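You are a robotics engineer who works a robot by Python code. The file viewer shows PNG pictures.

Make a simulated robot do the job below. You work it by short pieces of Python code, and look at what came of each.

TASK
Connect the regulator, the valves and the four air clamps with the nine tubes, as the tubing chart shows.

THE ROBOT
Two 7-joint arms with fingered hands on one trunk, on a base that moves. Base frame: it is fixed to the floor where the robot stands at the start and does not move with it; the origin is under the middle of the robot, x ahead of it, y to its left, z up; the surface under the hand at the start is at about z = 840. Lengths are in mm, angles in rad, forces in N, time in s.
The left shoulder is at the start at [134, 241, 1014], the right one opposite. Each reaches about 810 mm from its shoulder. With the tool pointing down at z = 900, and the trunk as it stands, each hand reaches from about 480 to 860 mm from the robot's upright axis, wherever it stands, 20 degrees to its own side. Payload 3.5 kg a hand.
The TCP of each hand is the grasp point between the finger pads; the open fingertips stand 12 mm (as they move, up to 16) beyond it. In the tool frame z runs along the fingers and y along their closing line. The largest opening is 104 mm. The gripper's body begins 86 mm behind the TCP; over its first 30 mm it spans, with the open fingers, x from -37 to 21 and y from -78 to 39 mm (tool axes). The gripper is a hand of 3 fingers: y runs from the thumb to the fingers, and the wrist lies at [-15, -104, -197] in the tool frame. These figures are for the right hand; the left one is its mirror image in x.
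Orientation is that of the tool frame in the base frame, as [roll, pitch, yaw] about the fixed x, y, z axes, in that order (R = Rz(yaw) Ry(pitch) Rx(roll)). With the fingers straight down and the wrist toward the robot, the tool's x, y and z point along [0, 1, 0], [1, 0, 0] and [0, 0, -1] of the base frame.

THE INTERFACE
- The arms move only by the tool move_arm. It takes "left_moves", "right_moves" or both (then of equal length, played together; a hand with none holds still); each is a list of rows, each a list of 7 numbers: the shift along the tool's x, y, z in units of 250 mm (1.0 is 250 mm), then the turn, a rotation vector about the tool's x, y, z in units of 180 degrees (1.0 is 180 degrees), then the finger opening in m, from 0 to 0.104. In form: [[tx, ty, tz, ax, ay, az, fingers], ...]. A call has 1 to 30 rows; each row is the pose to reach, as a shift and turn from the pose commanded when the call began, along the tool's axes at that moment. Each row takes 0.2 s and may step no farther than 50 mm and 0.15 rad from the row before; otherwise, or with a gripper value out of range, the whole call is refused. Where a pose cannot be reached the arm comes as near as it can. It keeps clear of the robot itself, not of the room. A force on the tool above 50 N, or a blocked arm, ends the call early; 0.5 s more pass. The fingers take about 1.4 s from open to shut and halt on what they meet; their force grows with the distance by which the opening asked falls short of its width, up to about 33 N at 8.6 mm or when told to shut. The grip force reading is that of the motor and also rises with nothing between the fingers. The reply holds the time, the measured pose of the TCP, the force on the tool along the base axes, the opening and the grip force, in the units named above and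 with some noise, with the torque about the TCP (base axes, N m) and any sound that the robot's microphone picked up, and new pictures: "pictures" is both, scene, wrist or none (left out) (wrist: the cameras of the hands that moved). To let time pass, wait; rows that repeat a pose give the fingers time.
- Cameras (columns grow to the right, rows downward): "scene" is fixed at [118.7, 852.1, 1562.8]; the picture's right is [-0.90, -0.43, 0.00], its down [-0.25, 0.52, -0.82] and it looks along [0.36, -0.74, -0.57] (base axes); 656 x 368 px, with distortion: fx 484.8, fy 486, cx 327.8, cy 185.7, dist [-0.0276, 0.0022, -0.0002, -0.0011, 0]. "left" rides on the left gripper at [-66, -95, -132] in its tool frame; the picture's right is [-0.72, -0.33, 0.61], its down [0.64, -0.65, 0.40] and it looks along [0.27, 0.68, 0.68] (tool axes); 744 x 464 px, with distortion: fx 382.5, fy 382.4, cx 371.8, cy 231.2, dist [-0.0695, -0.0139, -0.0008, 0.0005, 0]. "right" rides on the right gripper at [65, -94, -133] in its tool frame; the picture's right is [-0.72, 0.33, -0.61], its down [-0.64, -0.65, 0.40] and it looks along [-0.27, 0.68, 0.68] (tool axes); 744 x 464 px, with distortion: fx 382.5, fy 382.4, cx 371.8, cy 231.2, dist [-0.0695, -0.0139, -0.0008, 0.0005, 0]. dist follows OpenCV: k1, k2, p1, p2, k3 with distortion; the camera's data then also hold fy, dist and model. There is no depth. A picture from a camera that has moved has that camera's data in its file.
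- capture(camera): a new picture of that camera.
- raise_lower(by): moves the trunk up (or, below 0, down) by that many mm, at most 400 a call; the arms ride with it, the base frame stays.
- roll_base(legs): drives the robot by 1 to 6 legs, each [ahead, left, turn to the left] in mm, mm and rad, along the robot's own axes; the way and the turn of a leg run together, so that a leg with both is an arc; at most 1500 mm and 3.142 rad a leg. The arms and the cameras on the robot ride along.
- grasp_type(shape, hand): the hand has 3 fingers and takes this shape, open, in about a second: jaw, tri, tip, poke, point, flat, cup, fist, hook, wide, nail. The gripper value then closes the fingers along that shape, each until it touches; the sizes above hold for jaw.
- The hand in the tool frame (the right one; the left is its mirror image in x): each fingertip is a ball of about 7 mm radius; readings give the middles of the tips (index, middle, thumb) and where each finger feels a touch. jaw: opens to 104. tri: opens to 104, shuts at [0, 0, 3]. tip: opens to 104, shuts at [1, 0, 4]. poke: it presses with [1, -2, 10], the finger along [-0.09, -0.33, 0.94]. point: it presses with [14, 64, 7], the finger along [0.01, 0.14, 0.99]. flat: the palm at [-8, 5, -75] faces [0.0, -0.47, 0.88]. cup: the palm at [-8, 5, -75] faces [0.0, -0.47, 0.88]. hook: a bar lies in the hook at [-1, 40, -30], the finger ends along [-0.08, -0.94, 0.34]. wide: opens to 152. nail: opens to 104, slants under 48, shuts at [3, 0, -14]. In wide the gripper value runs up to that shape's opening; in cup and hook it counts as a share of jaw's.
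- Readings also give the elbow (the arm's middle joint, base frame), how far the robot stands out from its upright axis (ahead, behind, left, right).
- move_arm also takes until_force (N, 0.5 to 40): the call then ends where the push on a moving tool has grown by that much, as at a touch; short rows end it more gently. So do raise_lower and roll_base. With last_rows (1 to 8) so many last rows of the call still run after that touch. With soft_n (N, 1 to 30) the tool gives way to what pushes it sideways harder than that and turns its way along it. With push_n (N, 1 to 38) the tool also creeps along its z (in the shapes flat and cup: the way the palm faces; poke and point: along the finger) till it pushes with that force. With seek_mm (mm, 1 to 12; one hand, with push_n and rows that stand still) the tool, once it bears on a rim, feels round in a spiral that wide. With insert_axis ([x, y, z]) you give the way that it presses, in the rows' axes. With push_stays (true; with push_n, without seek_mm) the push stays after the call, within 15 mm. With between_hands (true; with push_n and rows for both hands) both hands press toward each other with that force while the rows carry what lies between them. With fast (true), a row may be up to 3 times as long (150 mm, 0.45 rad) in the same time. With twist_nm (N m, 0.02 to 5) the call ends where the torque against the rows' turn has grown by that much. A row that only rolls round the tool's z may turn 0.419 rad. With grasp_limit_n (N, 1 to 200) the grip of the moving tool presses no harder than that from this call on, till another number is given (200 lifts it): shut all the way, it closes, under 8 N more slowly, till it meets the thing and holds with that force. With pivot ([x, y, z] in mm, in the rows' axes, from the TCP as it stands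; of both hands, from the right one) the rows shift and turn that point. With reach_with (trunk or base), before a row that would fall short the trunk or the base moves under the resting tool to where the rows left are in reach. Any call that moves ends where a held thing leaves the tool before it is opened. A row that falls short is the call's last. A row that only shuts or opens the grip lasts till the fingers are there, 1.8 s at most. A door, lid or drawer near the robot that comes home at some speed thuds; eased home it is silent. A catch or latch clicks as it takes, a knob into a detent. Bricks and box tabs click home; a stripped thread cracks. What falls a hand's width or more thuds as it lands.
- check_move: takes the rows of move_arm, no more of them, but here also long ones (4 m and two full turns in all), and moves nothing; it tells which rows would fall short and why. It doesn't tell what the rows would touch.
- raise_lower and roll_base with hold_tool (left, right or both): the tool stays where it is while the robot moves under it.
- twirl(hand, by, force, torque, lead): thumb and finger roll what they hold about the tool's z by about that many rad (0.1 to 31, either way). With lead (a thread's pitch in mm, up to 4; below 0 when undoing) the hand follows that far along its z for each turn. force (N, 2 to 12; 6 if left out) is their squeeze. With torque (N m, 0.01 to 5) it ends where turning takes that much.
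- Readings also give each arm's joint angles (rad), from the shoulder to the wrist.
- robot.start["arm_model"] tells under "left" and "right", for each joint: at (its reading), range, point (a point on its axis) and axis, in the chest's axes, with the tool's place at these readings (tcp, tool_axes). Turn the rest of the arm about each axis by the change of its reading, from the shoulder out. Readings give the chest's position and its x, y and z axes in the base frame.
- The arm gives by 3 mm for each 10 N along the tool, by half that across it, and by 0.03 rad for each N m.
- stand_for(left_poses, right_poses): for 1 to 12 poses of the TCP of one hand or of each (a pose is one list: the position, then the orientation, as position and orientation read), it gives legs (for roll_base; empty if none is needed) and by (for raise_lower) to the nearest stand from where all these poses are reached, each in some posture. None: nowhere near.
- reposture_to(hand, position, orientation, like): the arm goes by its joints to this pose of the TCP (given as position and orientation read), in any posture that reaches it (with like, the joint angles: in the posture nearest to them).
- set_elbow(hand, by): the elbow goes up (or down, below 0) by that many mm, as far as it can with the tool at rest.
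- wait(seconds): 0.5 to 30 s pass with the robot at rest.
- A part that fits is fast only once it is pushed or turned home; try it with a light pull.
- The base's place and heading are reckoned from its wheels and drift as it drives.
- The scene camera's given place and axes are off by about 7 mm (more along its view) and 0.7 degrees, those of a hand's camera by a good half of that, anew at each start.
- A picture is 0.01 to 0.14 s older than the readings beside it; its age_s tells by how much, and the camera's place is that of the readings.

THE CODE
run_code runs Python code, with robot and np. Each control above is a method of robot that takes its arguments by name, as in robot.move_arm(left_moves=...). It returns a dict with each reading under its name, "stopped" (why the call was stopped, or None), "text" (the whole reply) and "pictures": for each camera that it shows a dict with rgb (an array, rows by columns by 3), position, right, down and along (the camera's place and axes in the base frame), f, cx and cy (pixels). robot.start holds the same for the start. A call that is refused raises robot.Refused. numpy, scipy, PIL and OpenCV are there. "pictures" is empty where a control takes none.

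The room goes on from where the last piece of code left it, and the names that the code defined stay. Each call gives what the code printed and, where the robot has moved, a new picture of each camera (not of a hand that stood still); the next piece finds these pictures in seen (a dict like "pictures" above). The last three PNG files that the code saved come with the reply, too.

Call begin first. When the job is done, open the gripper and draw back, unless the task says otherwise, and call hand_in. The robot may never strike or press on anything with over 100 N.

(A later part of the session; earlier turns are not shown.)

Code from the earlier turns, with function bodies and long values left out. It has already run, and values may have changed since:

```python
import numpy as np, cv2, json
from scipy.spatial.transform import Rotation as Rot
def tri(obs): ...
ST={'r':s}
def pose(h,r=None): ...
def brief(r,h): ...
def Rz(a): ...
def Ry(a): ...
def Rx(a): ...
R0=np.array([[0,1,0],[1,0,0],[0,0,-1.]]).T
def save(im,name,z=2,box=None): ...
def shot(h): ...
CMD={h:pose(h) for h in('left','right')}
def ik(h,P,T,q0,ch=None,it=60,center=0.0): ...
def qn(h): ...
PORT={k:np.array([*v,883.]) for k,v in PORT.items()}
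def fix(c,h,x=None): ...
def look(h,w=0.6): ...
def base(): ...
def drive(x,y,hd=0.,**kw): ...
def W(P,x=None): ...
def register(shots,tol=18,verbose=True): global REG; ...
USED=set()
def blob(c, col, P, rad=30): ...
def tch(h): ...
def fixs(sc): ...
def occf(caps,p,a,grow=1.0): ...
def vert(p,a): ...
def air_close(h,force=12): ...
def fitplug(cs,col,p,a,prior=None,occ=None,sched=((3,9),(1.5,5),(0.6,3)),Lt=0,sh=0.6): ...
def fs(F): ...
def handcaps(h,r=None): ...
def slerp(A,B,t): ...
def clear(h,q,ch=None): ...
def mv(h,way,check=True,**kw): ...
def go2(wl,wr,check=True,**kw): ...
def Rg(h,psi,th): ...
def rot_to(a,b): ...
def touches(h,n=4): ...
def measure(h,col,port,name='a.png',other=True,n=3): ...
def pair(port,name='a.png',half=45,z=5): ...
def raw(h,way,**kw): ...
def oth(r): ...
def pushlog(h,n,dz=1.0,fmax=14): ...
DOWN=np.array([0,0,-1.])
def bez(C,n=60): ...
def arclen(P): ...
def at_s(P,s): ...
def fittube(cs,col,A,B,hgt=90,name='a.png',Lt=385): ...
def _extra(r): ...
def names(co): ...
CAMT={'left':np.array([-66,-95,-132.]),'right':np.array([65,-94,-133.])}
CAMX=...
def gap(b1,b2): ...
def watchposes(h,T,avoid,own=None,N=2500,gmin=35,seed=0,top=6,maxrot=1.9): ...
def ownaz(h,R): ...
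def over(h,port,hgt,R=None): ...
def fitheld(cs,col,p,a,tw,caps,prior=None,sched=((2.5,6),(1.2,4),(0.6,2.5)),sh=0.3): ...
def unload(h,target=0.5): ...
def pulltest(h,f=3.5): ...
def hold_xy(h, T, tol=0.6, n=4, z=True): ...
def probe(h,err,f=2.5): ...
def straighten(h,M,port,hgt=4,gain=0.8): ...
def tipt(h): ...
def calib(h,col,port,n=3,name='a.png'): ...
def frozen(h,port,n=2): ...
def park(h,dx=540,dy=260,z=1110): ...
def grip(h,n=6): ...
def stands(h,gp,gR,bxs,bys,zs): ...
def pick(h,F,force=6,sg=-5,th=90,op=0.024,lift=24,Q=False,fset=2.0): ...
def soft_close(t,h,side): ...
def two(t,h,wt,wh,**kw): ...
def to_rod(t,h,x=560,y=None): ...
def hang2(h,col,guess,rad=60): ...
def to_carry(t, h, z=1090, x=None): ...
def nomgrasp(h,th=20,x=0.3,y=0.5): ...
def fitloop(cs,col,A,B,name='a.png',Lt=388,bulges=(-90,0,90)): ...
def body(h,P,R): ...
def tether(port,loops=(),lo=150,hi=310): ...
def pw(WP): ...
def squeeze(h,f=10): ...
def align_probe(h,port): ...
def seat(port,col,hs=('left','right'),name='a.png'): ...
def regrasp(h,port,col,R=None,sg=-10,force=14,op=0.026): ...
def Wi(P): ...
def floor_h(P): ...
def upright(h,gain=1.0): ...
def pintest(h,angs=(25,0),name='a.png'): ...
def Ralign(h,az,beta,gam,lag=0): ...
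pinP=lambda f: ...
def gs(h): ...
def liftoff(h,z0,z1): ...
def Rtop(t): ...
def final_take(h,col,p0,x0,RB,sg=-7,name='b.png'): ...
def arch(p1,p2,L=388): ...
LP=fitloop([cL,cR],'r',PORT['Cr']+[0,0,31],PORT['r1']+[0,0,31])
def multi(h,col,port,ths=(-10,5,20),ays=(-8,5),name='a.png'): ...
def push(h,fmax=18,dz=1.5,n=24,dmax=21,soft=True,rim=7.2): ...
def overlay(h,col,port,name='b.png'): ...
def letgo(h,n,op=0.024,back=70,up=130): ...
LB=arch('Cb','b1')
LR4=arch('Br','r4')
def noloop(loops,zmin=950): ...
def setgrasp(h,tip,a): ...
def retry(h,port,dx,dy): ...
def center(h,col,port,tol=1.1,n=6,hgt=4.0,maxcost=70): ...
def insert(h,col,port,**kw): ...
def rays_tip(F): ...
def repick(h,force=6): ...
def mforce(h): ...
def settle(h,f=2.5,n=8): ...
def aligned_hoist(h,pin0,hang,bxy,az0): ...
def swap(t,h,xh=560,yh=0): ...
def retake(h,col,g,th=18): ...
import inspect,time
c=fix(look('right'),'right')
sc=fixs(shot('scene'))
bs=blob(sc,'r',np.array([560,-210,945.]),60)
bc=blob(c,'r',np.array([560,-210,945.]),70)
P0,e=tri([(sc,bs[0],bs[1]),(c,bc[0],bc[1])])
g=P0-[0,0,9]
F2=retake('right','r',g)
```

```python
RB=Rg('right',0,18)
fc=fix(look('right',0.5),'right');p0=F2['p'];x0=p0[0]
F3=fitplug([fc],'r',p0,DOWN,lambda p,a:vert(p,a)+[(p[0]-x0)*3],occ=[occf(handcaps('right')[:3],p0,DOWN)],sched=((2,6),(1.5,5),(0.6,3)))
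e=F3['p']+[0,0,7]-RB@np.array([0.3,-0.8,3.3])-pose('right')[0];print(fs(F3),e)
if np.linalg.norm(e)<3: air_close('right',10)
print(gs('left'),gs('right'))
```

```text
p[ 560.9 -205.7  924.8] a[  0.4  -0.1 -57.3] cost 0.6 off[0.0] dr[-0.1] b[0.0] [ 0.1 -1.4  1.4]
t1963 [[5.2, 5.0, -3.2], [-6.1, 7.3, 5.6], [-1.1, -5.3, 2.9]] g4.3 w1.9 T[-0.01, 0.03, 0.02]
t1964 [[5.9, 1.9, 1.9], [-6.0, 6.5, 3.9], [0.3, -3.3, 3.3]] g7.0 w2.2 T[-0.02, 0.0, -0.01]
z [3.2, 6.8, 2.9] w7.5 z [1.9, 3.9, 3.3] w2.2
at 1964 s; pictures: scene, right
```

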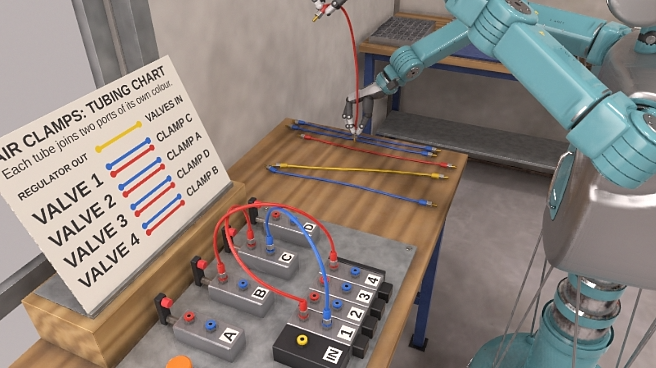

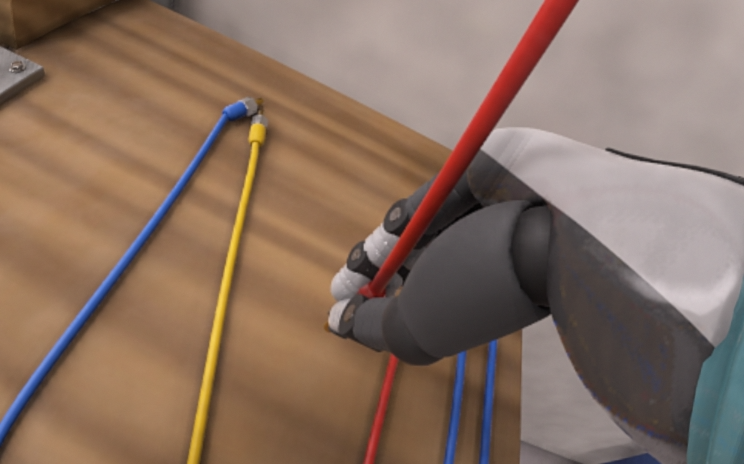

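```python
to_carry('left','right',z=1140)
print(gs('left'),gs('right'))
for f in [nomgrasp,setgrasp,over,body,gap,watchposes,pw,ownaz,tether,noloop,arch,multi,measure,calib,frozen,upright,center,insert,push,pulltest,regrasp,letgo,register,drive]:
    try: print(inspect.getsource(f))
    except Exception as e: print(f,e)
```

```text
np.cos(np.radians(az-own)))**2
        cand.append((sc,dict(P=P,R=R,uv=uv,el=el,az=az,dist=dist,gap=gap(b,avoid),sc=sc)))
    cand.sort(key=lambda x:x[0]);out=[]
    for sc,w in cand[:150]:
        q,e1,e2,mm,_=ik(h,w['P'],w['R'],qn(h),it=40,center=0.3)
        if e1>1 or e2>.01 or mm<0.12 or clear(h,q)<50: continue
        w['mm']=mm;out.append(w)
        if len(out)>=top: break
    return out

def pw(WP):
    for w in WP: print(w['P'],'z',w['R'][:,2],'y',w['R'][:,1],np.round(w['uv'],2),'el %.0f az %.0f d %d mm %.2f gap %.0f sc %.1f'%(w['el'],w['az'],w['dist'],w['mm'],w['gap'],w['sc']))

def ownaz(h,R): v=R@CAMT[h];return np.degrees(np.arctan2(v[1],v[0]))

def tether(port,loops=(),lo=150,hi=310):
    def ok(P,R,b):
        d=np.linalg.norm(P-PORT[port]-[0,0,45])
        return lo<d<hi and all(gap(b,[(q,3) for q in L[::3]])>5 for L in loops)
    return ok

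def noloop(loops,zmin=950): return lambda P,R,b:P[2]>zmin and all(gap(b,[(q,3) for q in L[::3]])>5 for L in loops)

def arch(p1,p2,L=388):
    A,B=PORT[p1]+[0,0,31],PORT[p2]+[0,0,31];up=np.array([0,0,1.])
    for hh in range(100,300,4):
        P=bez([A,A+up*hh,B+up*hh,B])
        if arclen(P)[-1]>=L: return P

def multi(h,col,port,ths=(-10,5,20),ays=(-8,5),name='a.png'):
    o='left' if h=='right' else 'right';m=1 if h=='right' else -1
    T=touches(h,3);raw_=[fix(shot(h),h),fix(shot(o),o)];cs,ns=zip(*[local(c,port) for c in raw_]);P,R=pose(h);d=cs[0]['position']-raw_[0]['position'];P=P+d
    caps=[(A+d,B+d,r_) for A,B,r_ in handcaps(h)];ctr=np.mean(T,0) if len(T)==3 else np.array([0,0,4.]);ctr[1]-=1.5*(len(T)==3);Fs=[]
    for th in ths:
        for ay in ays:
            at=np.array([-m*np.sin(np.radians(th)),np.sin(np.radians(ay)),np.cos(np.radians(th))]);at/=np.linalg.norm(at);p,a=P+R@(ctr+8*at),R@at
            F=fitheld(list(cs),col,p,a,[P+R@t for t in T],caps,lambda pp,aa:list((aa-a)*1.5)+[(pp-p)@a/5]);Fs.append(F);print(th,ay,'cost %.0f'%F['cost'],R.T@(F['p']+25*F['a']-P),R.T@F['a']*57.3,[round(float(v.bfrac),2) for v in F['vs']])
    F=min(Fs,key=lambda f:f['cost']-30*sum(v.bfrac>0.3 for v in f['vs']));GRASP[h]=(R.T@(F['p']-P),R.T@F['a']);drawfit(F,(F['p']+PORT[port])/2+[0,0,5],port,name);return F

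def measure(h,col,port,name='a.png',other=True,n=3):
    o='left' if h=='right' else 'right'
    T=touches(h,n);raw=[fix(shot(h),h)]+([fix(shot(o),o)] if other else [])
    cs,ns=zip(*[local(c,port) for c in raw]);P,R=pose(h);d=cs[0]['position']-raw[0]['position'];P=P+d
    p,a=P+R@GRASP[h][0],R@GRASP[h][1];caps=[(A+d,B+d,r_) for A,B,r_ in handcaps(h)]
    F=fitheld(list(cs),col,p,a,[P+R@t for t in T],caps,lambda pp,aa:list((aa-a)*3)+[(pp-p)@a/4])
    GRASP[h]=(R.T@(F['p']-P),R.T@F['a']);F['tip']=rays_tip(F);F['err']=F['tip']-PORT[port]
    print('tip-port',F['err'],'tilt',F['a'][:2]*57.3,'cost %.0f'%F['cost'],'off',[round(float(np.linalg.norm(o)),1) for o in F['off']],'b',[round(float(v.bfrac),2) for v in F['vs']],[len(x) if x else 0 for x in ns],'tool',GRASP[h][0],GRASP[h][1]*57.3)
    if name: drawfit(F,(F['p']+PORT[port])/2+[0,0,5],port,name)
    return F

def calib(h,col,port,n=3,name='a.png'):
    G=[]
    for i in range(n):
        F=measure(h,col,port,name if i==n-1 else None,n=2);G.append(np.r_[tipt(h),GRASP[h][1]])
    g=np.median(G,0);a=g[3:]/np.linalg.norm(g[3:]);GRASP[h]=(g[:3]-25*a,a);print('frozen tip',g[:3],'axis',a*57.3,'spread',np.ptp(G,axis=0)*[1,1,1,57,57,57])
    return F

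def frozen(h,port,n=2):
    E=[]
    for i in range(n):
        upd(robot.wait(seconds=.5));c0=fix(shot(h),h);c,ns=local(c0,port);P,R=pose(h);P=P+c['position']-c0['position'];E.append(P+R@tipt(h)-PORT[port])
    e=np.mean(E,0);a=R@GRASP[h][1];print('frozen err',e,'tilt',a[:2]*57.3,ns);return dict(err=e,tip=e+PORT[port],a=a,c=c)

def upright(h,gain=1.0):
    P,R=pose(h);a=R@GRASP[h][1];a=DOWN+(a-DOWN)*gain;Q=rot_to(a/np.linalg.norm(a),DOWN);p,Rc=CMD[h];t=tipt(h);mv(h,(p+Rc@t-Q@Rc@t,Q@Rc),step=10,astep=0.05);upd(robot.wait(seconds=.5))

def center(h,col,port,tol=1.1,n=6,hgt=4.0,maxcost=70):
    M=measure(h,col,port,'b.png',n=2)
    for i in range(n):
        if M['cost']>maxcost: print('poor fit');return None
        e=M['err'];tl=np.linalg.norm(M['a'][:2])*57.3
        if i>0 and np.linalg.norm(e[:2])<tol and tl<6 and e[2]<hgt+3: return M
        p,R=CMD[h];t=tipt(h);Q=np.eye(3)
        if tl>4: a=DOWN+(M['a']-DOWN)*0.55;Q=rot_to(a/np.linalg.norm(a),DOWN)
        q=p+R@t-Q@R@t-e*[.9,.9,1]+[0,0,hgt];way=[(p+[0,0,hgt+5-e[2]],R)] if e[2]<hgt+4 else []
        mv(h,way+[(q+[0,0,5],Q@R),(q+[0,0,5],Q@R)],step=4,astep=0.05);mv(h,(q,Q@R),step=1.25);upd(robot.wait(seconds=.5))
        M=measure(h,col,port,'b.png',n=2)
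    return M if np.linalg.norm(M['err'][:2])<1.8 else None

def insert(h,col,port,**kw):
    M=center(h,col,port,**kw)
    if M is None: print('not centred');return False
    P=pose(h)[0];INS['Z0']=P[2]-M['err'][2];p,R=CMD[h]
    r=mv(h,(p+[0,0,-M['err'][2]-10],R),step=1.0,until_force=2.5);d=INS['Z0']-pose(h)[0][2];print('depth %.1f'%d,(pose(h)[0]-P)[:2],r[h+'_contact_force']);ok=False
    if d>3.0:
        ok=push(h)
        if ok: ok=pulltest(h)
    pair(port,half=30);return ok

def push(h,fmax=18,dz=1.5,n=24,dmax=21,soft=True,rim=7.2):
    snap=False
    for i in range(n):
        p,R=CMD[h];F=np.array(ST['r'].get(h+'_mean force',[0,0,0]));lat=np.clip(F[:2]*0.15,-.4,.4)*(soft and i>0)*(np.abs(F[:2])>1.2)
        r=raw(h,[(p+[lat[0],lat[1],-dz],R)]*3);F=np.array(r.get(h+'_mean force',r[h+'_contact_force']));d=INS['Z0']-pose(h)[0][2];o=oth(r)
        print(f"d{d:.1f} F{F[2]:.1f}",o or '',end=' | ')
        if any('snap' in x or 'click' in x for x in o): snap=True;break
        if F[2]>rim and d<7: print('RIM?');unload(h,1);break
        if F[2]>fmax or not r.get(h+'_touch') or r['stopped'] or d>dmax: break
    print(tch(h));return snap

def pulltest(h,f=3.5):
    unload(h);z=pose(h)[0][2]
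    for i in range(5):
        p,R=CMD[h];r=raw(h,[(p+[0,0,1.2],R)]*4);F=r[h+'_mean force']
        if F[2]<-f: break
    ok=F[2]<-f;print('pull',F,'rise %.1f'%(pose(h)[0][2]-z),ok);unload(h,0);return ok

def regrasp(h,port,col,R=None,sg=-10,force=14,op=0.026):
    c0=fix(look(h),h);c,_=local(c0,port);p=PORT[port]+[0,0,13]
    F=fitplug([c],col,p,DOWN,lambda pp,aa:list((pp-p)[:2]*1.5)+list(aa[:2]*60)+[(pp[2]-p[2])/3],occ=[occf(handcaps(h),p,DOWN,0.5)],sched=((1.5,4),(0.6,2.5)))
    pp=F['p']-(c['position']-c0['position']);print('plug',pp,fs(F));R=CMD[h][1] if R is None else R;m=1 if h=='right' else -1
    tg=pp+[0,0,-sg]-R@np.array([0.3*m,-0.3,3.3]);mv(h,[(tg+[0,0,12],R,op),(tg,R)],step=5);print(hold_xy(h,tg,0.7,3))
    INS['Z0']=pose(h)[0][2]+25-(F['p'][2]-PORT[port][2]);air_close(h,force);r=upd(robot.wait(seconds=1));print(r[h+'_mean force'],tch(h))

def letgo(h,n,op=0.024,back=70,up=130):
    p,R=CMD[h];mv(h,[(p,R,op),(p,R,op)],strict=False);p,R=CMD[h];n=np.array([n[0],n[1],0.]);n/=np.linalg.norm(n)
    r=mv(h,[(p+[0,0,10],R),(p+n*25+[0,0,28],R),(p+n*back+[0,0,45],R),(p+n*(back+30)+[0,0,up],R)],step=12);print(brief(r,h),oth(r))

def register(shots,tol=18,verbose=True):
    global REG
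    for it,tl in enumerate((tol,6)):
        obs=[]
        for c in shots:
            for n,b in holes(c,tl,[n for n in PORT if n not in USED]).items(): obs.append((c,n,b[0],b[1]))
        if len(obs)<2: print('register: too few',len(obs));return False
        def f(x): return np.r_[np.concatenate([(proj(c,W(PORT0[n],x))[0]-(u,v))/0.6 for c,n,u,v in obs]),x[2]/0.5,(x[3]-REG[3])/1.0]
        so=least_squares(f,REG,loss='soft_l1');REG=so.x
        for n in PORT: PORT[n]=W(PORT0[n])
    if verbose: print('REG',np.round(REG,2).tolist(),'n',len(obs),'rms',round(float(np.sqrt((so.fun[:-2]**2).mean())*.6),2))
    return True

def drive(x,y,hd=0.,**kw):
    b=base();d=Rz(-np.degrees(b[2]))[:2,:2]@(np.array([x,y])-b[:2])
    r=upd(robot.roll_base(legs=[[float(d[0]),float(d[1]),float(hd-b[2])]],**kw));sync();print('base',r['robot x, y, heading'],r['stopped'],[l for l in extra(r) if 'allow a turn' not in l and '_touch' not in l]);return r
at 1969 s; pictures: scene, right, left
```

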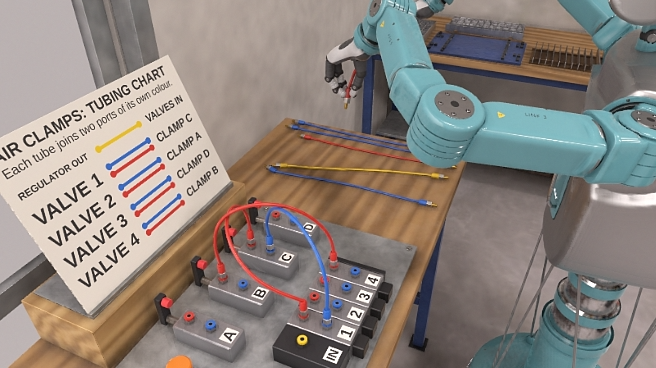

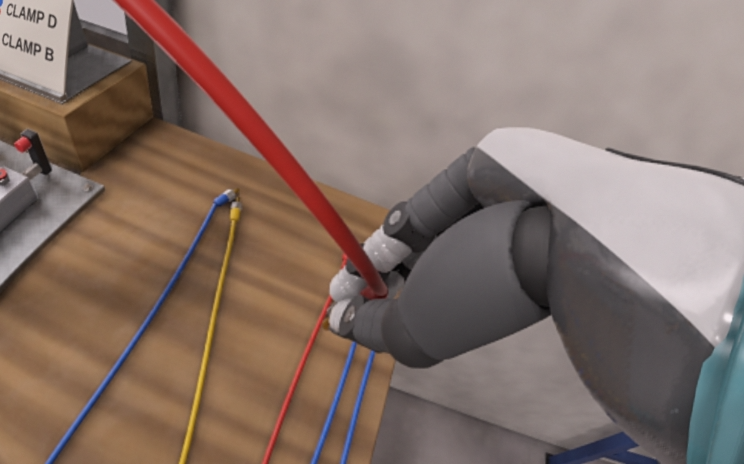

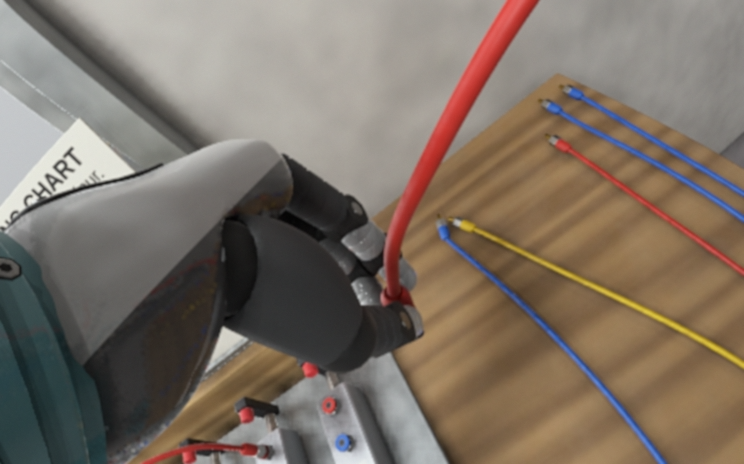

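```python
print(tch('left'));print(tch('right'))
print({k:np.round(v,0).tolist() for k,v in PORT.items()})
```

```text
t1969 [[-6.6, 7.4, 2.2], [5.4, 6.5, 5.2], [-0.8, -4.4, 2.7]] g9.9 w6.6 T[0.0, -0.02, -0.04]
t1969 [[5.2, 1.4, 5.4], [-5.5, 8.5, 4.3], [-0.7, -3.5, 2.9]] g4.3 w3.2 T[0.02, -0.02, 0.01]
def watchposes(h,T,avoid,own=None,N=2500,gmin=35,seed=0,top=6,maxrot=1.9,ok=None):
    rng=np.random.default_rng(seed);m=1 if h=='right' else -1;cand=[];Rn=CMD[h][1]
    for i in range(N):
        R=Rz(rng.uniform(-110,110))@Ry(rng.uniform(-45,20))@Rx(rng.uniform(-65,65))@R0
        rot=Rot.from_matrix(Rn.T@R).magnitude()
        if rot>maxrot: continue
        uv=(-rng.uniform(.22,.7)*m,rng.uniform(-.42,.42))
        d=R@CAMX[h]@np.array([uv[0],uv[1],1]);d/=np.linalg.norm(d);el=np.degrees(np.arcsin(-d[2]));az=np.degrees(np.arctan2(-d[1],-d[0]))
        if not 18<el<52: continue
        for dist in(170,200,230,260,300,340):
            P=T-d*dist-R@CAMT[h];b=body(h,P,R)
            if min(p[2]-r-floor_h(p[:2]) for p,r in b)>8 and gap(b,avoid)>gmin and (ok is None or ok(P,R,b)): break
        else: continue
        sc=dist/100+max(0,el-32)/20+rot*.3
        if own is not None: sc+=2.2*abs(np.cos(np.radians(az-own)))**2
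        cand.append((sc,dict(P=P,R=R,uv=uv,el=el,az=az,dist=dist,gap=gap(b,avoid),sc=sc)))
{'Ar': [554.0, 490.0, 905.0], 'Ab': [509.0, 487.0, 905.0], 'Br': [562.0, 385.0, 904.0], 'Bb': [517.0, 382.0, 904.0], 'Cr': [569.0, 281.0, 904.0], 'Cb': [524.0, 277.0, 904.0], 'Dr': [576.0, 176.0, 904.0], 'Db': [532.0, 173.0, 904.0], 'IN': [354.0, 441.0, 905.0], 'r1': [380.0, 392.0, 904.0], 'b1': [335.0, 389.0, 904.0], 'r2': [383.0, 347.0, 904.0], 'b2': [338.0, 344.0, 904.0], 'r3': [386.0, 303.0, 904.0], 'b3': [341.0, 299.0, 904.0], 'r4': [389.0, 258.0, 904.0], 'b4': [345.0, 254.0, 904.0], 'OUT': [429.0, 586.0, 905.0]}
at 1969 s; pictures: none, as the robot has not moved
```

```python
print(ST['r'].get('left_elbow'),ST['r'].get('right_elbow'))
drive(-115,190)
cL=fix(look('left'),'left');cR=fix(shot('right'),'right')
register([cL,cR],tol=22);print(gs('left'),gs('right'))
print({k:np.round(PORT[k],0).tolist() for k in('Dr','r3')})
```

```text
[212.9, 250.0, 1240.2] [171.4, -559.3, 1320.3]
base [-112.7, 191.8, -0.005] None []
REG [-17.22, 37.06, 0.4, 2.92] n 7 rms 0.58
z [3.1, 4.1, 3.7] w6.3 z [6.7, 4.3, 3.4] w3.2
{'Dr': [575.0, 177.0, 904.0], 'r3': [384.0, 303.0, 904.0]}
at 1972 s; pictures: scene, right, left
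```

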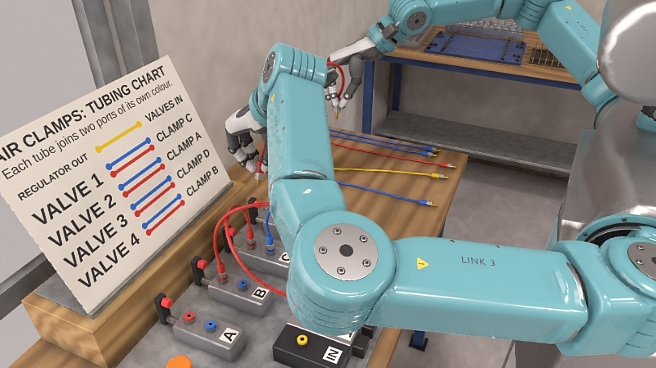

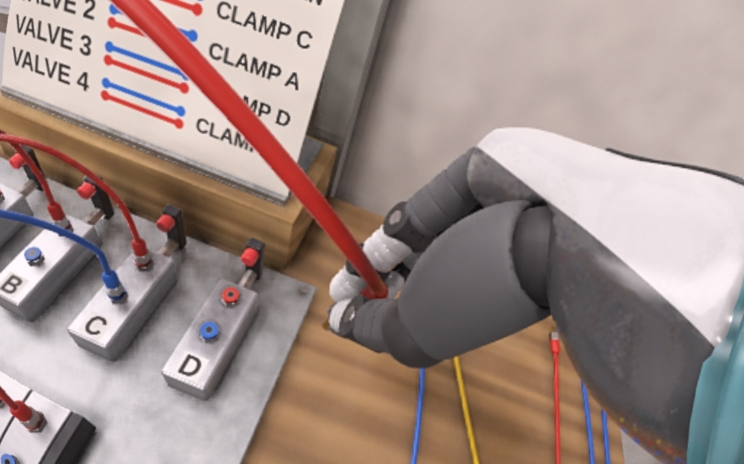

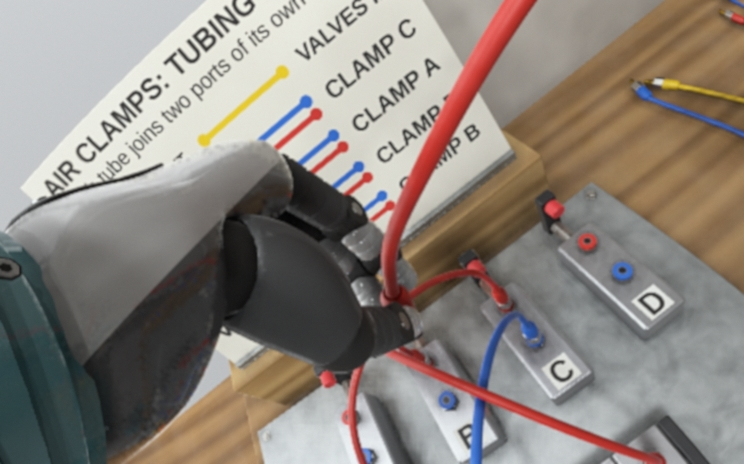

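```python
h,o,port,col='right','left','Dr','r'
nomgrasp(h,15);nomgrasp(o,20)
gp,gR=over(h,port,22,Rg(h,0,15))
LOOPS=[np.array([W(q) for q in L]) if False else L for L in (LP,LB,LR4)]
print([ (L[0].round(),L[len(L)//2].round(),L[-1].round()) for L in LOOPS])
WP=watchposes(o,PORT[port]+[0,0,20],body(h,gp,gR),ownaz(h,gR),ok=tether(port,LOOPS))
pw(WP);print(tch(h))
```

```text
[(array([570., 279., 935.]), array([ 540.,  386., 1045.]), array([381., 391., 935.])), (array([524., 277., 935.]), array([ 427.,  335., 1070.]), array([335., 389., 935.])), (array([562., 385., 935.]), array([ 473.,  320., 1073.]), array([389., 258., 935.]))]
[ 623.4  328.9 1018.5] z [ 0.2 -0.4 -0.9] y [ 0.7 -0.6  0.4] [ 0.7 -0. ] el 38 az 111 d 300 mm 0.40 gap 110 sc 4.4
[ 605.7  298.4 1044.1] z [ 0.7 -0.1 -0.7] y [-0.1 -1.   0. ] [ 0.3 -0.3] el 33 az 113 d 300 mm 0.83 gap 59 sc 4.5
[ 599.3  301.9 1064.1] z [ 0.6 -0.3 -0.7] y [ 0.1 -0.9  0.5] [ 0.7 -0.1] el 32 az 117 d 300 mm 0.85 gap 77 sc 4.5
[600.5 401.8 994.2] z [-0.  -0.2 -1. ] y [ 0.8 -0.6  0.1] [ 0.6 -0.4] el 36 az 109 d 340 mm 0.22 gap 174 sc 4.5
[ 617.8  315.8 1013.7] z [-0.  -0.7 -0.8] y [ 0.9 -0.3  0.2] [0.6 0.3] el 45 az 108 d 300 mm 0.47 gap 95 sc 4.6
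[ 594.8  366.5 1014.9] z [ 0.2 -0.8 -0.5] y [ 0.7 -0.2  0.6] [0.6 0.4] el 24 az 112 d 340 mm 0.56 gap 140 sc 4.6
t1972 [[5.2, 1.6, 6.7], [-6.0, 7.9, 4.3], [-0.1, -3.6, 3.4]] g3.5 w3.2 T[0.02, 0.01, 0.02]
at 1972 s; pictures: none, as the robot has not moved
```

```python
def tether2(port,loops=(),lo=150,hi=310,g=20,zmin=0):
    def ok(P,R,b):
        d=np.linalg.norm(P-PORT[port]-[0,0,45])
        return lo<d<hi and P[2]>zmin and all(gap(b,[(q,3) for q in L[::2]])>g for L in loops)
    return ok
WP=watchposes(o,PORT[port]+[0,0,20],body(h,gp,gR),ownaz(h,gR),ok=tether2(port,LOOPS,g=22),N=5000,top=8)
pw(WP); print(ownaz(h,gR))
```

```text
163.2100708869931
at 1972 s; pictures: none, as the robot has not moved
```

```python
def segd(Q,A,B):
    d=B-A;t=np.clip((Q-A)@d/(d@d),0,1);return np.linalg.norm(Q-A-t[:,None]*d,axis=1),t
def watch2(h,port,avoid,ownpos,loops,held=True,N=5000,gmin=35,lgap=12,seed=0,top=8,maxrot=1.9,elr=(15,62),hi=310,los=0.06,zmin=0):
    rng=np.random.default_rng(seed);m=1 if h=='right' else -1;cand=[];Rn=CMD[h][1];T=PORT[port]+[0,0,20]
    Q=np.vstack(loops) if len(loops) else np.zeros((1,3));AV=np.array([p for p,r in avoid]);AR=np.array([r for p,r in avoid]);do=(T-ownpos)/np.linalg.norm(T-ownpos)
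    for i in range(N):
        R=Rz(rng.uniform(-110,110))@Ry(rng.uniform(-55,20))@Rx(rng.uniform(-65,65))@R0
        rot=Rot.from_matrix(Rn.T@R).magnitude()
        if rot>maxrot: continue
        uv=(-rng.uniform(.2,.75)*m,rng.uniform(-.45,.45))
        d=R@CAMX[h]@np.array([uv[0],uv[1],1]);d/=np.linalg.norm(d);el=np.degrees(np.arcsin(-d[2]));az=np.degrees(np.arctan2(-d[1],-d[0]))
        if not elr[0]<el<elr[1]: continue
        b0=body(h,np.zeros(3),R);B0=np.array([p for p,r in b0]);BR=np.array([r for p,r in b0])
        for dist in(170,200,230,260,290,320,350,380):
            C=T-d*dist;P=C-R@CAMT[h];B=B0+P
            if P[2]<zmin or (held and not 140<np.linalg.norm(P-PORT[port]-[0,0,45])<hi): continue
            g=(np.linalg.norm(B[:,None]-AV[None],axis=2)-BR[:,None]-AR[None]).min()
            if g<gmin: continue
            lg=(np.linalg.norm(B[:,None]-Q[None],axis=2)-BR[:,None]).min()-3
            if lg<lgap or min(p[2]-r-floor_h(p[:2]) for p,r in zip(B,BR))<8: continue
            dd,t=segd(Q,C,T);ang=(dd/np.maximum(t*dist,20)).min()
            da,ta=segd(AV[1:7],C,T)
            if ang<los or (da-AR[1:7]*0.8).min()<0: continue
            break
        else: continue
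        bl=np.degrees(np.arccos(d@do));sc=dist/100+max(0,el-35)/20+rot*.3+max(0,55-bl)/12+max(0,25-lg)/25
        cand.append((sc,dict(P=P,R=R,uv=uv,el=el,az=az,dist=dist,gap=g,sc=sc,bl=bl,lg=lg,ang=ang)))
    cand.sort(key=lambda x:x[0]);out=[]
    for sc,w in cand[:200]:
        q,e1,e2,mm,_=ik(h,w['P'],w['R'],qn(h),it=40,center=0.3)
        if e1>1 or e2>.01 or mm<0.12 or clear(h,q)<50: continue
        w['mm']=mm;out.append(w)
        if len(out)>=top: break
    for w in out: print(w['P'],'z',w['R'][:,2],'y',w['R'][:,1],np.round(w['uv'],2),'el %.0f az %.0f d %d mm %.2f gap %.0f lg %.0f bl %.0f los %.2f sc %.1f'%(w['el'],w['az'],w['dist'],w['mm'],w['gap'],w['lg'],w['bl'],w['ang'],w['sc']))
    return out
t0=time.time()
WP=watch2(o,port,body(h,gp,gR),gp+gR@CAMT[h],LOOPS,N=8000);print(time.time()-t0)
```

```text
[ 439.   198.5 1002. ] z [ 0.8  0.2 -0.5] y [0.4 0.4 0.8] [0.6 0.3] el 17 az -157 d 290 mm 0.25 gap 44 lg 39 bl 52 los 0.35 sc 3.5
[441.6 136.6 993.6] z [ 0.9  0.1 -0.5] y [0.4 0.5 0.8] [0.2 0.3] el 16 az -150 d 320 mm 0.18 gap 51 lg 90 bl 56 los 0.32 sc 3.5
[ 432.9  154.8 1012.7] z [ 0.8  0.2 -0.6] y [0.5 0.3 0.8] [0.4 0.3] el 17 az -153 d 320 mm 0.20 gap 38 lg 87 bl 54 los 0.32 sc 3.6
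[ 427.8  164.2 1003.8] z [ 0.8  0.1 -0.5] y [0.4 0.4 0.8] [0.4 0.3] el 17 az -155 d 320 mm 0.23 gap 55 lg 69 bl 53 los 0.32 sc 3.7
9.064123392105103
at 1972 s; pictures: none, as the robot has not moved
```

```python
src=inspect.getsource(watch2).replace("not 140<","not lo<").replace("hi=310,","hi=310,lo=140,")
exec(src)
WP2=watch2(o,port,body(h,gp,gR),gp+gR@CAMT[h],LOOPS,N=14000,lo=180,lgap=8,los=0.04,seed=1,top=12,elr=(15,66))
```

```text
at 1972 s; pictures: none, as the robot has not moved
```

```python
def watch2(h,port,avoid,ownpos,loops,held=True,N=5000,gmin=35,lgap=12,seed=0,top=8,maxrot=1.9,elr=(15,62),hi=310,lo=140,los=0.05,zmin=0,azr=None,dbg=False):
    rng=np.random.default_rng(seed);m=1 if h=='right' else -1;cand=[];Rn=CMD[h][1];T=PORT[port]+[0,0,20]
    Q=np.vstack(loops) if len(loops) else np.zeros((1,3));AV=np.array([p for p,r in avoid]);AR=np.array([r for p,r in avoid]);do=(T-ownpos)/np.linalg.norm(T-ownpos);why={}
    for i in range(N):
        R=Rz(rng.uniform(-110,110))@Ry(rng.uniform(-55,20))@Rx(rng.uniform(-65,65))@R0
        rot=Rot.from_matrix(Rn.T@R).magnitude()
        if rot>maxrot: continue
        uv=(-rng.uniform(.2,.8)*m,rng.uniform(-.48,.48))
        d=R@CAMX[h]@np.array([uv[0],uv[1],1]);d/=np.linalg.norm(d);el=np.degrees(np.arcsin(-d[2]));az=np.degrees(np.arctan2(-d[1],-d[0]))
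        if not elr[0]<el<elr[1] or (azr and not (az-azr[0])%360<(azr[1]-azr[0])%360): continue
        b0=body(h,np.zeros(3),R);B0=np.array([p for p,r in b0]);BR=np.array([r for p,r in b0])
        for dist in(170,200,230,260,290,320,350,380):
            C=T-d*dist;P=C-R@CAMT[h];B=B0+P
            if P[2]<zmin or (held and not lo<np.linalg.norm(P-PORT[port]-[0,0,45])<hi): why['t']=why.get('t',0)+1;continue
            g=(np.linalg.norm(B[:,None]-AV[None],axis=2)-BR[:,None]-AR[None]).min()
            if g<gmin: why['g']=why.get('g',0)+1;continue
            lg=(np.linalg.norm(B[:,None]-Q[None],axis=2)-BR[:,None]).min()-3
            if lg<lgap or min(p[2]-r-floor_h(p[:2]) for p,r in zip(B,BR))<8: why['l']=why.get('l',0)+1;continue
            dd,t=segd(Q,C,T);ang=(dd/np.maximum(t*dist,20)).min()
            da,ta=segd(AV[1:7],C,T)
            if ang<los: why['los']=why.get('los',0)+1;continue
            if (da-AR[1:7]*0.6).min()<0: why['occ']=why.get('occ',0)+1;continue
            break
        else: continue
        bl=np.degrees(np.arccos(d@do));sc=dist/100+max(0,el-35)/20+rot*.3+max(0,55-bl)/12+max(0,25-lg)/25
        cand.append((sc,dict(P=P,R=R,uv=uv,el=el,az=az,dist=dist,gap=g,sc=sc,bl=bl,lg=lg,ang=ang)))
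    cand.sort(key=lambda x:x[0]);out=[]
    for sc,w in cand[:500]:
        if any(abs(w['az']-v['az'])<8 and abs(w['el']-v['el'])<8 for v in out[:]) and sum(abs(w['az']-v['az'])<8 and abs(w['el']-v['el'])<8 for v in out)>=2: continue
        q,e1,e2,mm,_=ik(h,w['P'],w['R'],qn(h),it=40,center=0.3)
        if e1>1 or e2>.01 or mm<0.12 or clear(h,q)<50: why['ik']=why.get('ik',0)+1;continue
        w['mm']=mm;out.append(w)
        if len(out)>=top: break
    if dbg: print(len(cand),why)
    for w in out: print(w['P'],'z',w['R'][:,2],'y',w['R'][:,1],np.round(w['uv'],2),'el %.0f az %.0f d %d mm %.2f gap %.0f lg %.0f bl %.0f los %.2f sc %.1f'%(w['el'],w['az'],w['dist'],w['mm'],w['gap'],w['lg'],w['bl'],w['ang'],w['sc']))
    return out
WP2=watch2(o,port,body(h,gp,gR),gp+gR@CAMT[h],LOOPS,N=9000,lo=175,lgap=8,los=0.04,seed=1,top=12,elr=(15,66),dbg=True)
```

```text
1984 {'t': 30212, 'l': 5834, 'g': 4972, 'los': 280, 'occ': 46, 'ik': 497}
[400.6 198.9 982.4] z [ 0.8  0.1 -0.5] y [0.3 0.7 0.6] [0.6 0.2] el 19 az -159 d 320 mm 0.16 gap 86 lg 34 bl 50 los 0.32 sc 4.0
[ 598.   368.6 1062.5] z [ 0.5 -0.7 -0.6] y [ 0.  -0.6  0.8] [0.8 0.1] el 20 az 108 d 350 mm 0.40 gap 148 lg 22 bl 56 los 0.08 sc 4.1
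[394.4 174.6 992.6] z [ 0.8 -0.  -0.5] y [0.5 0.5 0.7] [0.4 0.2] el 17 az -161 d 350 mm 0.28 gap 84 lg 57 bl 51 los 0.29 sc 4.2
at 1972 s; pictures: none, as the robot has not moved
```

```python
w=WP2[2];RL0=CMD['left'][1];RR0=CMD['right'][1]
S=[((np.array([440,290,1145.]),slerp(RL0,w['R'],0.3)),(np.array([590,90,1100.]),gR)),
   ((np.array([400,205,1110.]),slerp(RL0,w['R'],0.7)),(np.array([590,120,1020.]),gR)),
   ((w['P'],w['R']),(gp+[0,-25,0],gR))]
for wl,wr in S: print(gap(body('left',*wl),body('right',*wr)))
for wl,wr in S:
    go2(wl,wr,step=14,astep=0.07);print(gs('left'),'|',gs('right'))
```

```text
136.206574644244
71.42255069003365
82.29664637608585
z [2.8, 4.7, 3.2] w7.3 | z [None, 4.1, 3.4] w3.2
z [2.7, 4.0, 2.8] w7.3 | z [4.8, 4.0, 3.1] w3.8
Traceback (most recent call last):
  File "code233", line 7, in <module>
    go2(wl,wr,step=14,astep=0.07);print(gs('left'),'|',gs('right'))
    ~~~^^^^^^^^^^^^^^^^^^^^^^^^^^
  File "code79", line 22, in go2
    if not t.startswith('every'): raise RuntimeError('unreachable: '+t[:330])
                                  ^^^^^^^^^^^^^^^^^^^^^^^^^^^^^^^^^^^^^^^^^^^
RuntimeError: unreachable: left hand would fall short: row 1 (row 1: joint 6, 7 at its end (1 is at the shoulder); short by 17.0 mm and 0.052 rad; another posture of the arm reaches the last pose; with reach_with the robot looks for a place from which the rows are in reach)
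left fingertips at the last pose, as now bent (base frame): [[405.0, 172.0, 1001.0
at 1977 s; pictures: scene, right, left
```

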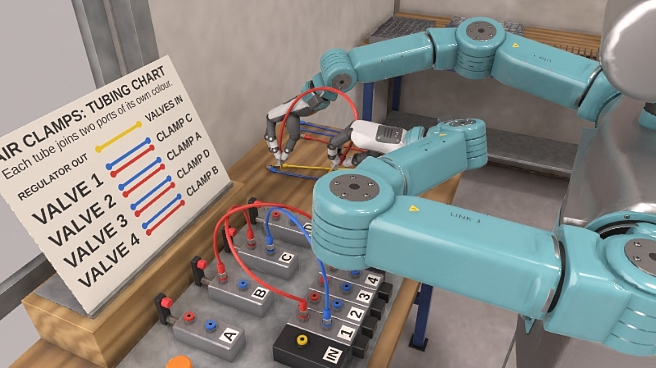

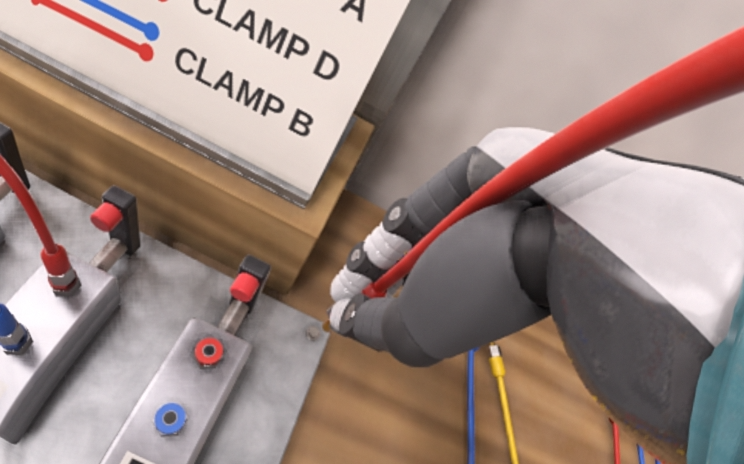

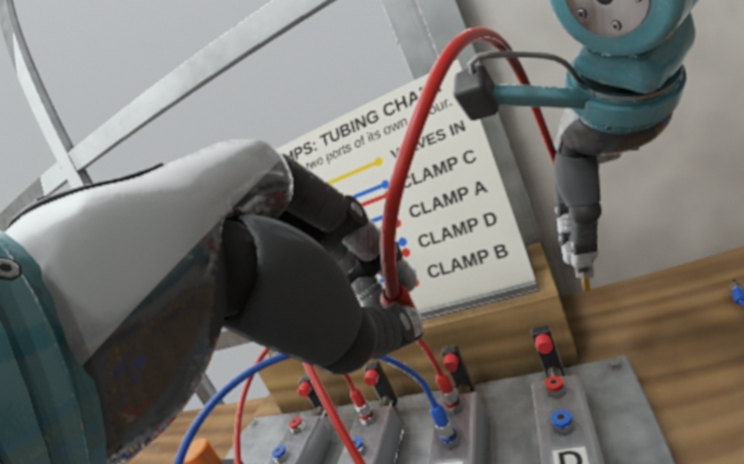

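```python
RL=CMD['left'][1]
for P in ([400,200,1030],[400,190,1050],[400,200,1070]):
    try:
        go2((np.array(P,float),RL),(gp+[0,-25,0],gR),step=12,astep=0.07);break
    except RuntimeError as e: print(P,str(e)[:200])
print(gs('left'),'|',gs('right'))
F=multi(h,col,port,ths=(0,15),ays=(-8,5))
```

```text
z [2.2, 3.5, 2.6] w7.0 | z [5.1, 3.5, 3.1] w3.8
0 -8 cost 25 [-4.4 -0.7 35.6] [-4.8 -5.4 56.8] [0.44, 0.59]
0 5 cost 25 [-4.4 -0.6 35.5] [-4.9 -5.2 56.9] [0.44, 0.59]
15 -8 cost 26 [-4.3 -1.1 35.5] [-5.  -6.6 56.7] [0.44, 0.59]
15 5 cost 26 [-4.4 -0.8 35.4] [-4.8 -5.7 56.8] [0.44, 0.59]
at 1981 s; pictures: scene, right, left, a.png
```

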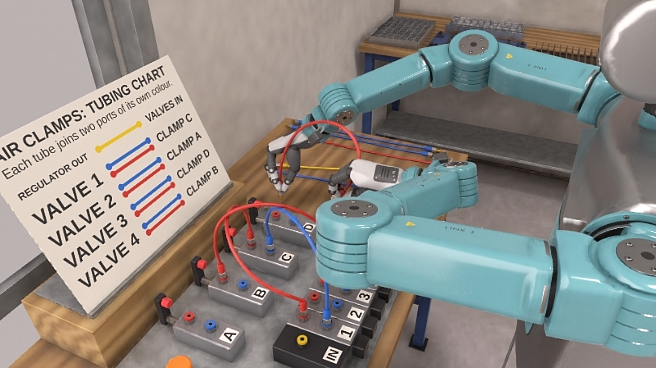

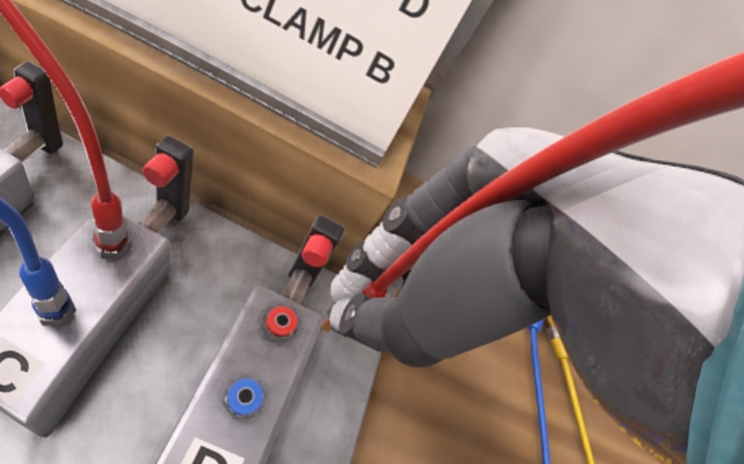

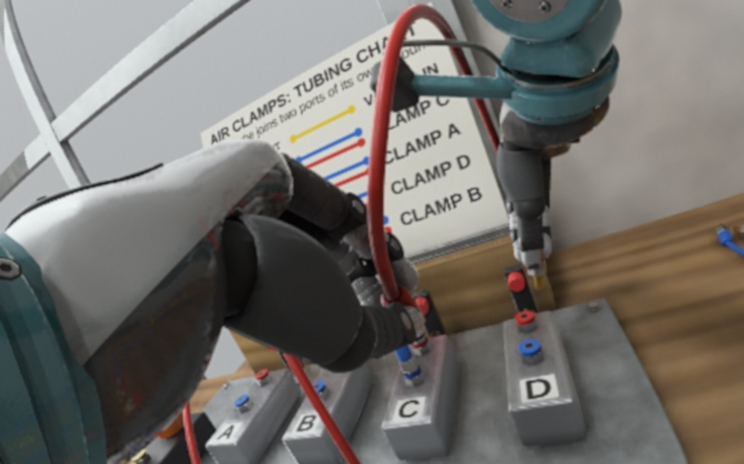

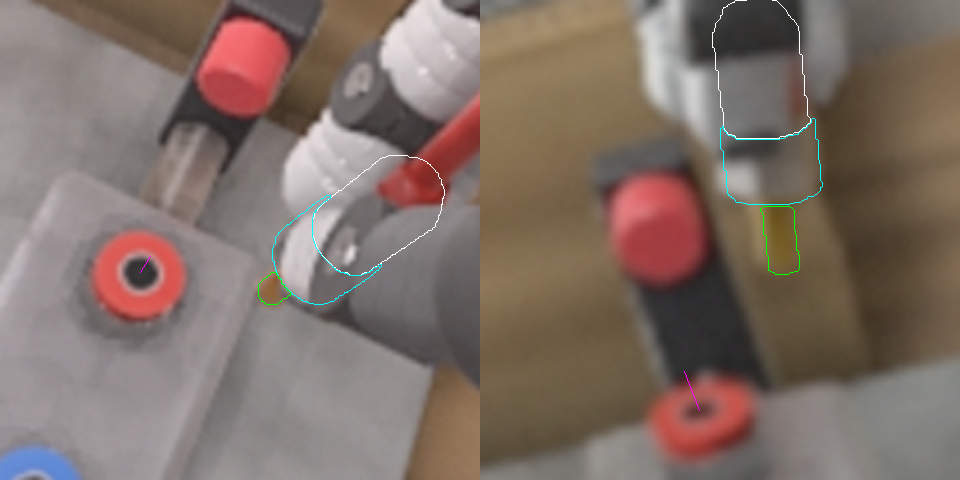

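```python
upright(h)
print(gap(body('left',*CMD['left']),body('right',*CMD['right'])))
ok=insert(h,col,port);print(ok,gs('left'),gs('right'))
```

```text
25.61154532795402
tip-port [ -3.4 -20.7  24.4] tilt [ 1.2 -2.1] cost 30 off [0.2, 0.3] b [0.42, 0.57] [2, 2] tool [-1.7  2.4  9.4] [-7.  -4.1 56.7]
tip-port [ 2.3 -2.3  5.3] tilt [ 5.1 -2. ] cost 20 off [0.3, 0.7] b [0.11, 0.54] [2, 2] tool [-1.8  2.2 10. ] [-6.9 -0.3 56.9]
tip-port [0.8 0.  2.7] tilt [1.7 4.3] cost 10 off [0.0, 0.6] b [0.16, 0.54] [2, 1] tool [-0.8  2.9 11.1] [-1.8 -1.  57.3]
depth 2.4 [0.4 2. ] [-0.6, 0.8, 0.2]
False z [3.1, 4.7, 2.9] w6.9 z [4.9, 4.7, 3.3] w2.5
at 1995 s; pictures: scene, right, b.png, a.png
```

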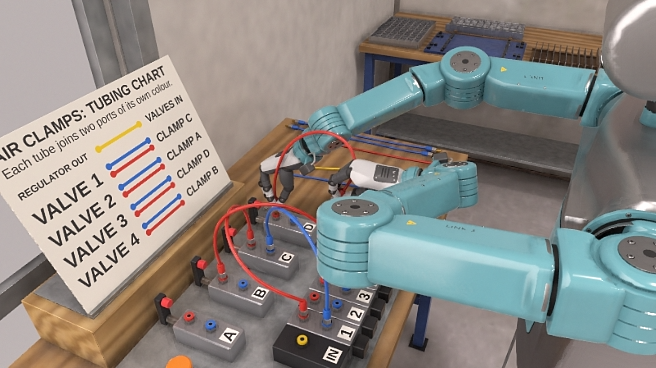

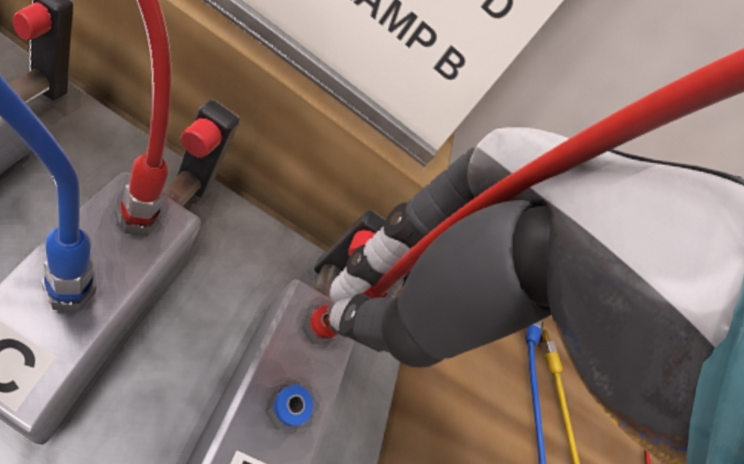

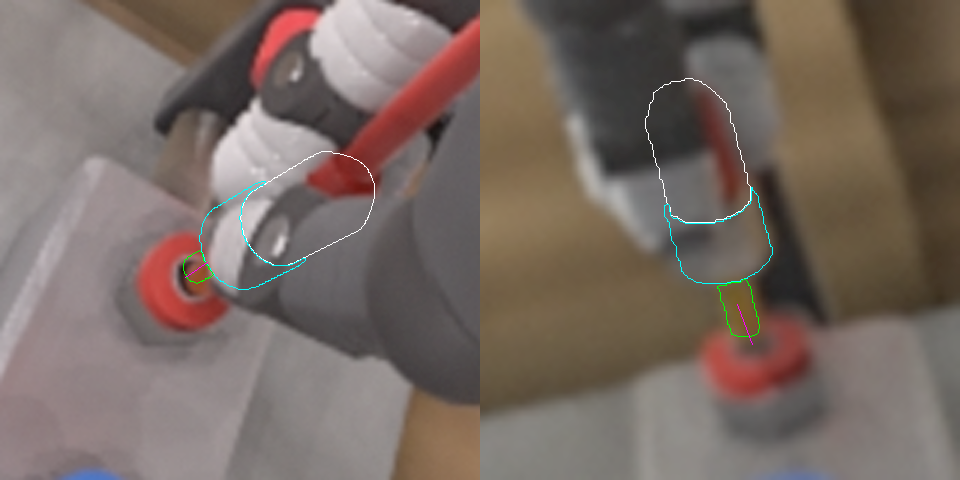

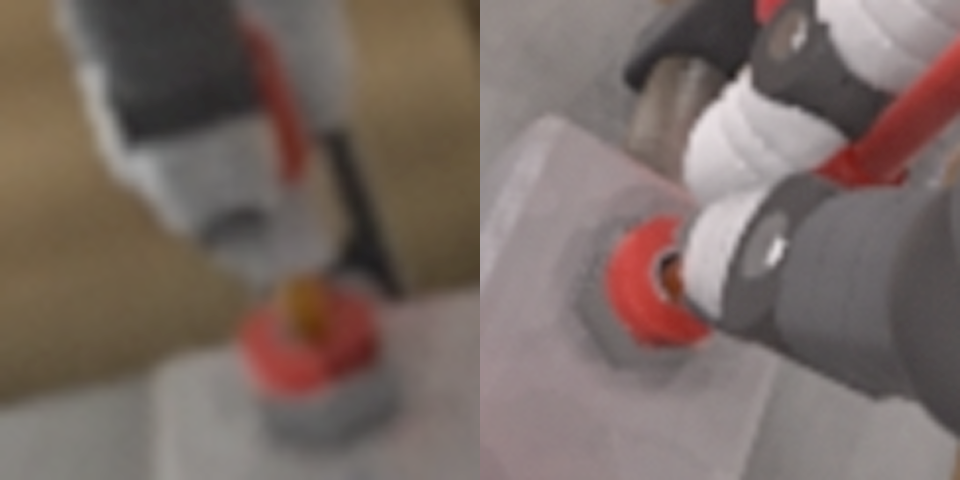

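```python
ok=push(h)
if ok: ok=pulltest(h)
pair(port,half=30);print(ok)
```

```text
d3.3 F0.8  | d4.3 F1.0  | d4.2 F3.1  | d5.7 F4.5  | d7.2 F3.5  | d9.0 F3.4  | d9.2 F5.1  | d9.5 F7.9  | d9.6 F9.4  | d11.4 F10.3  | d11.9 F11.4  | d11.7 F12.1  | d12.5 F13.7  | d13.3 F14.2  | d16.9 F11.1 ['heard: snap'] | t2007 [None, [-5.7, 8.1, 6.6], [0.7, -4.3, 3.3]] g10.1 w0.0 T[-0.08, -0.02, 0.01]
pull [1.58, 3.26, -3.7] rise 0.5 True
True
at 2013 s; pictures: scene, right, a.png
```

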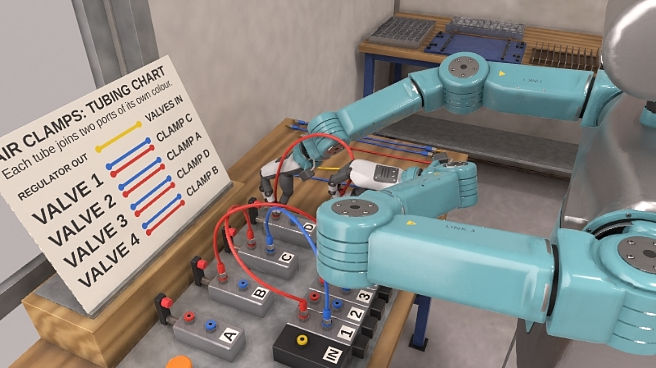

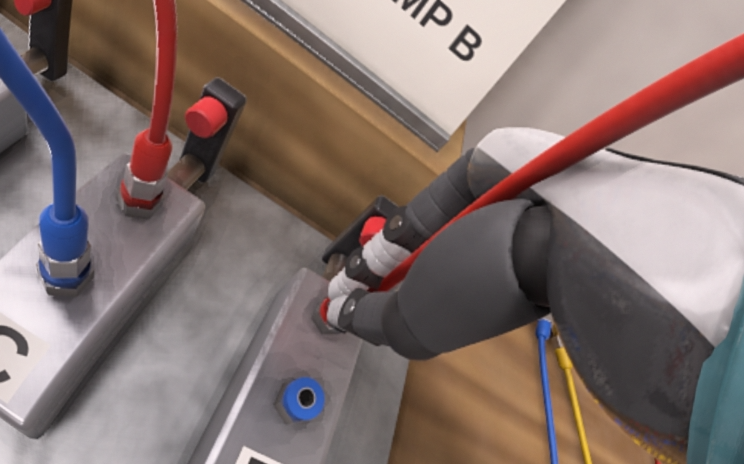

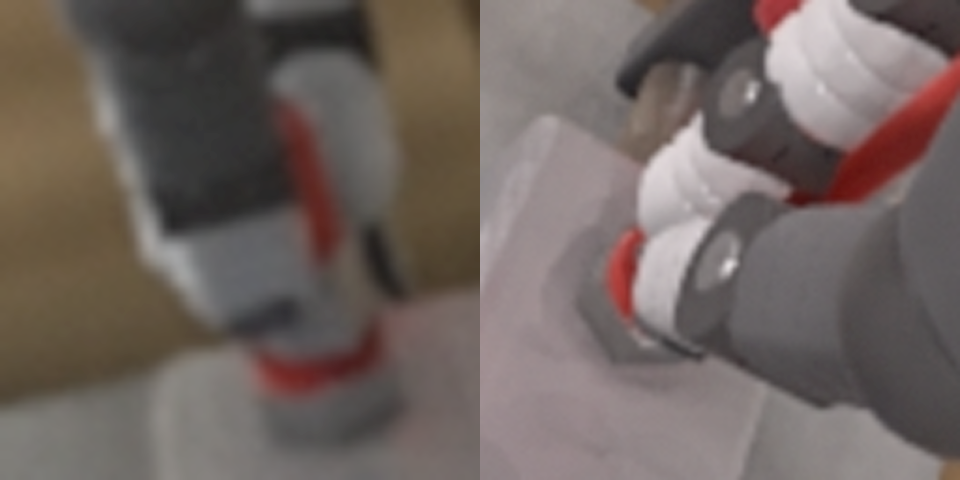

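```python
USED.add('Dr')
p,R=CMD[h];mv(h,[(p,R,0.026),(p,R,0.026)],strict=False)
r=mv(h,[(p+[0,0,10],R),(p+[0,-25,24],R),(p+[0,-70,28],R),(p+[0,-130,32],R)],step=10);print(brief(r,h),oth(r),gs('left'))
r=mv(h,(p+[0,-150,140],R),step=14);print(gs('left'))
```

```text
t2018 right p[572.2  45.1 955.6] F[-0.7  0.   0.7] w27.9 g0.2 stop:None [] z [2.9, 4.7, 3.4] w5.6
z [3.0, 4.5, 2.9] w5.6
at 2020 s; pictures: scene, right
```

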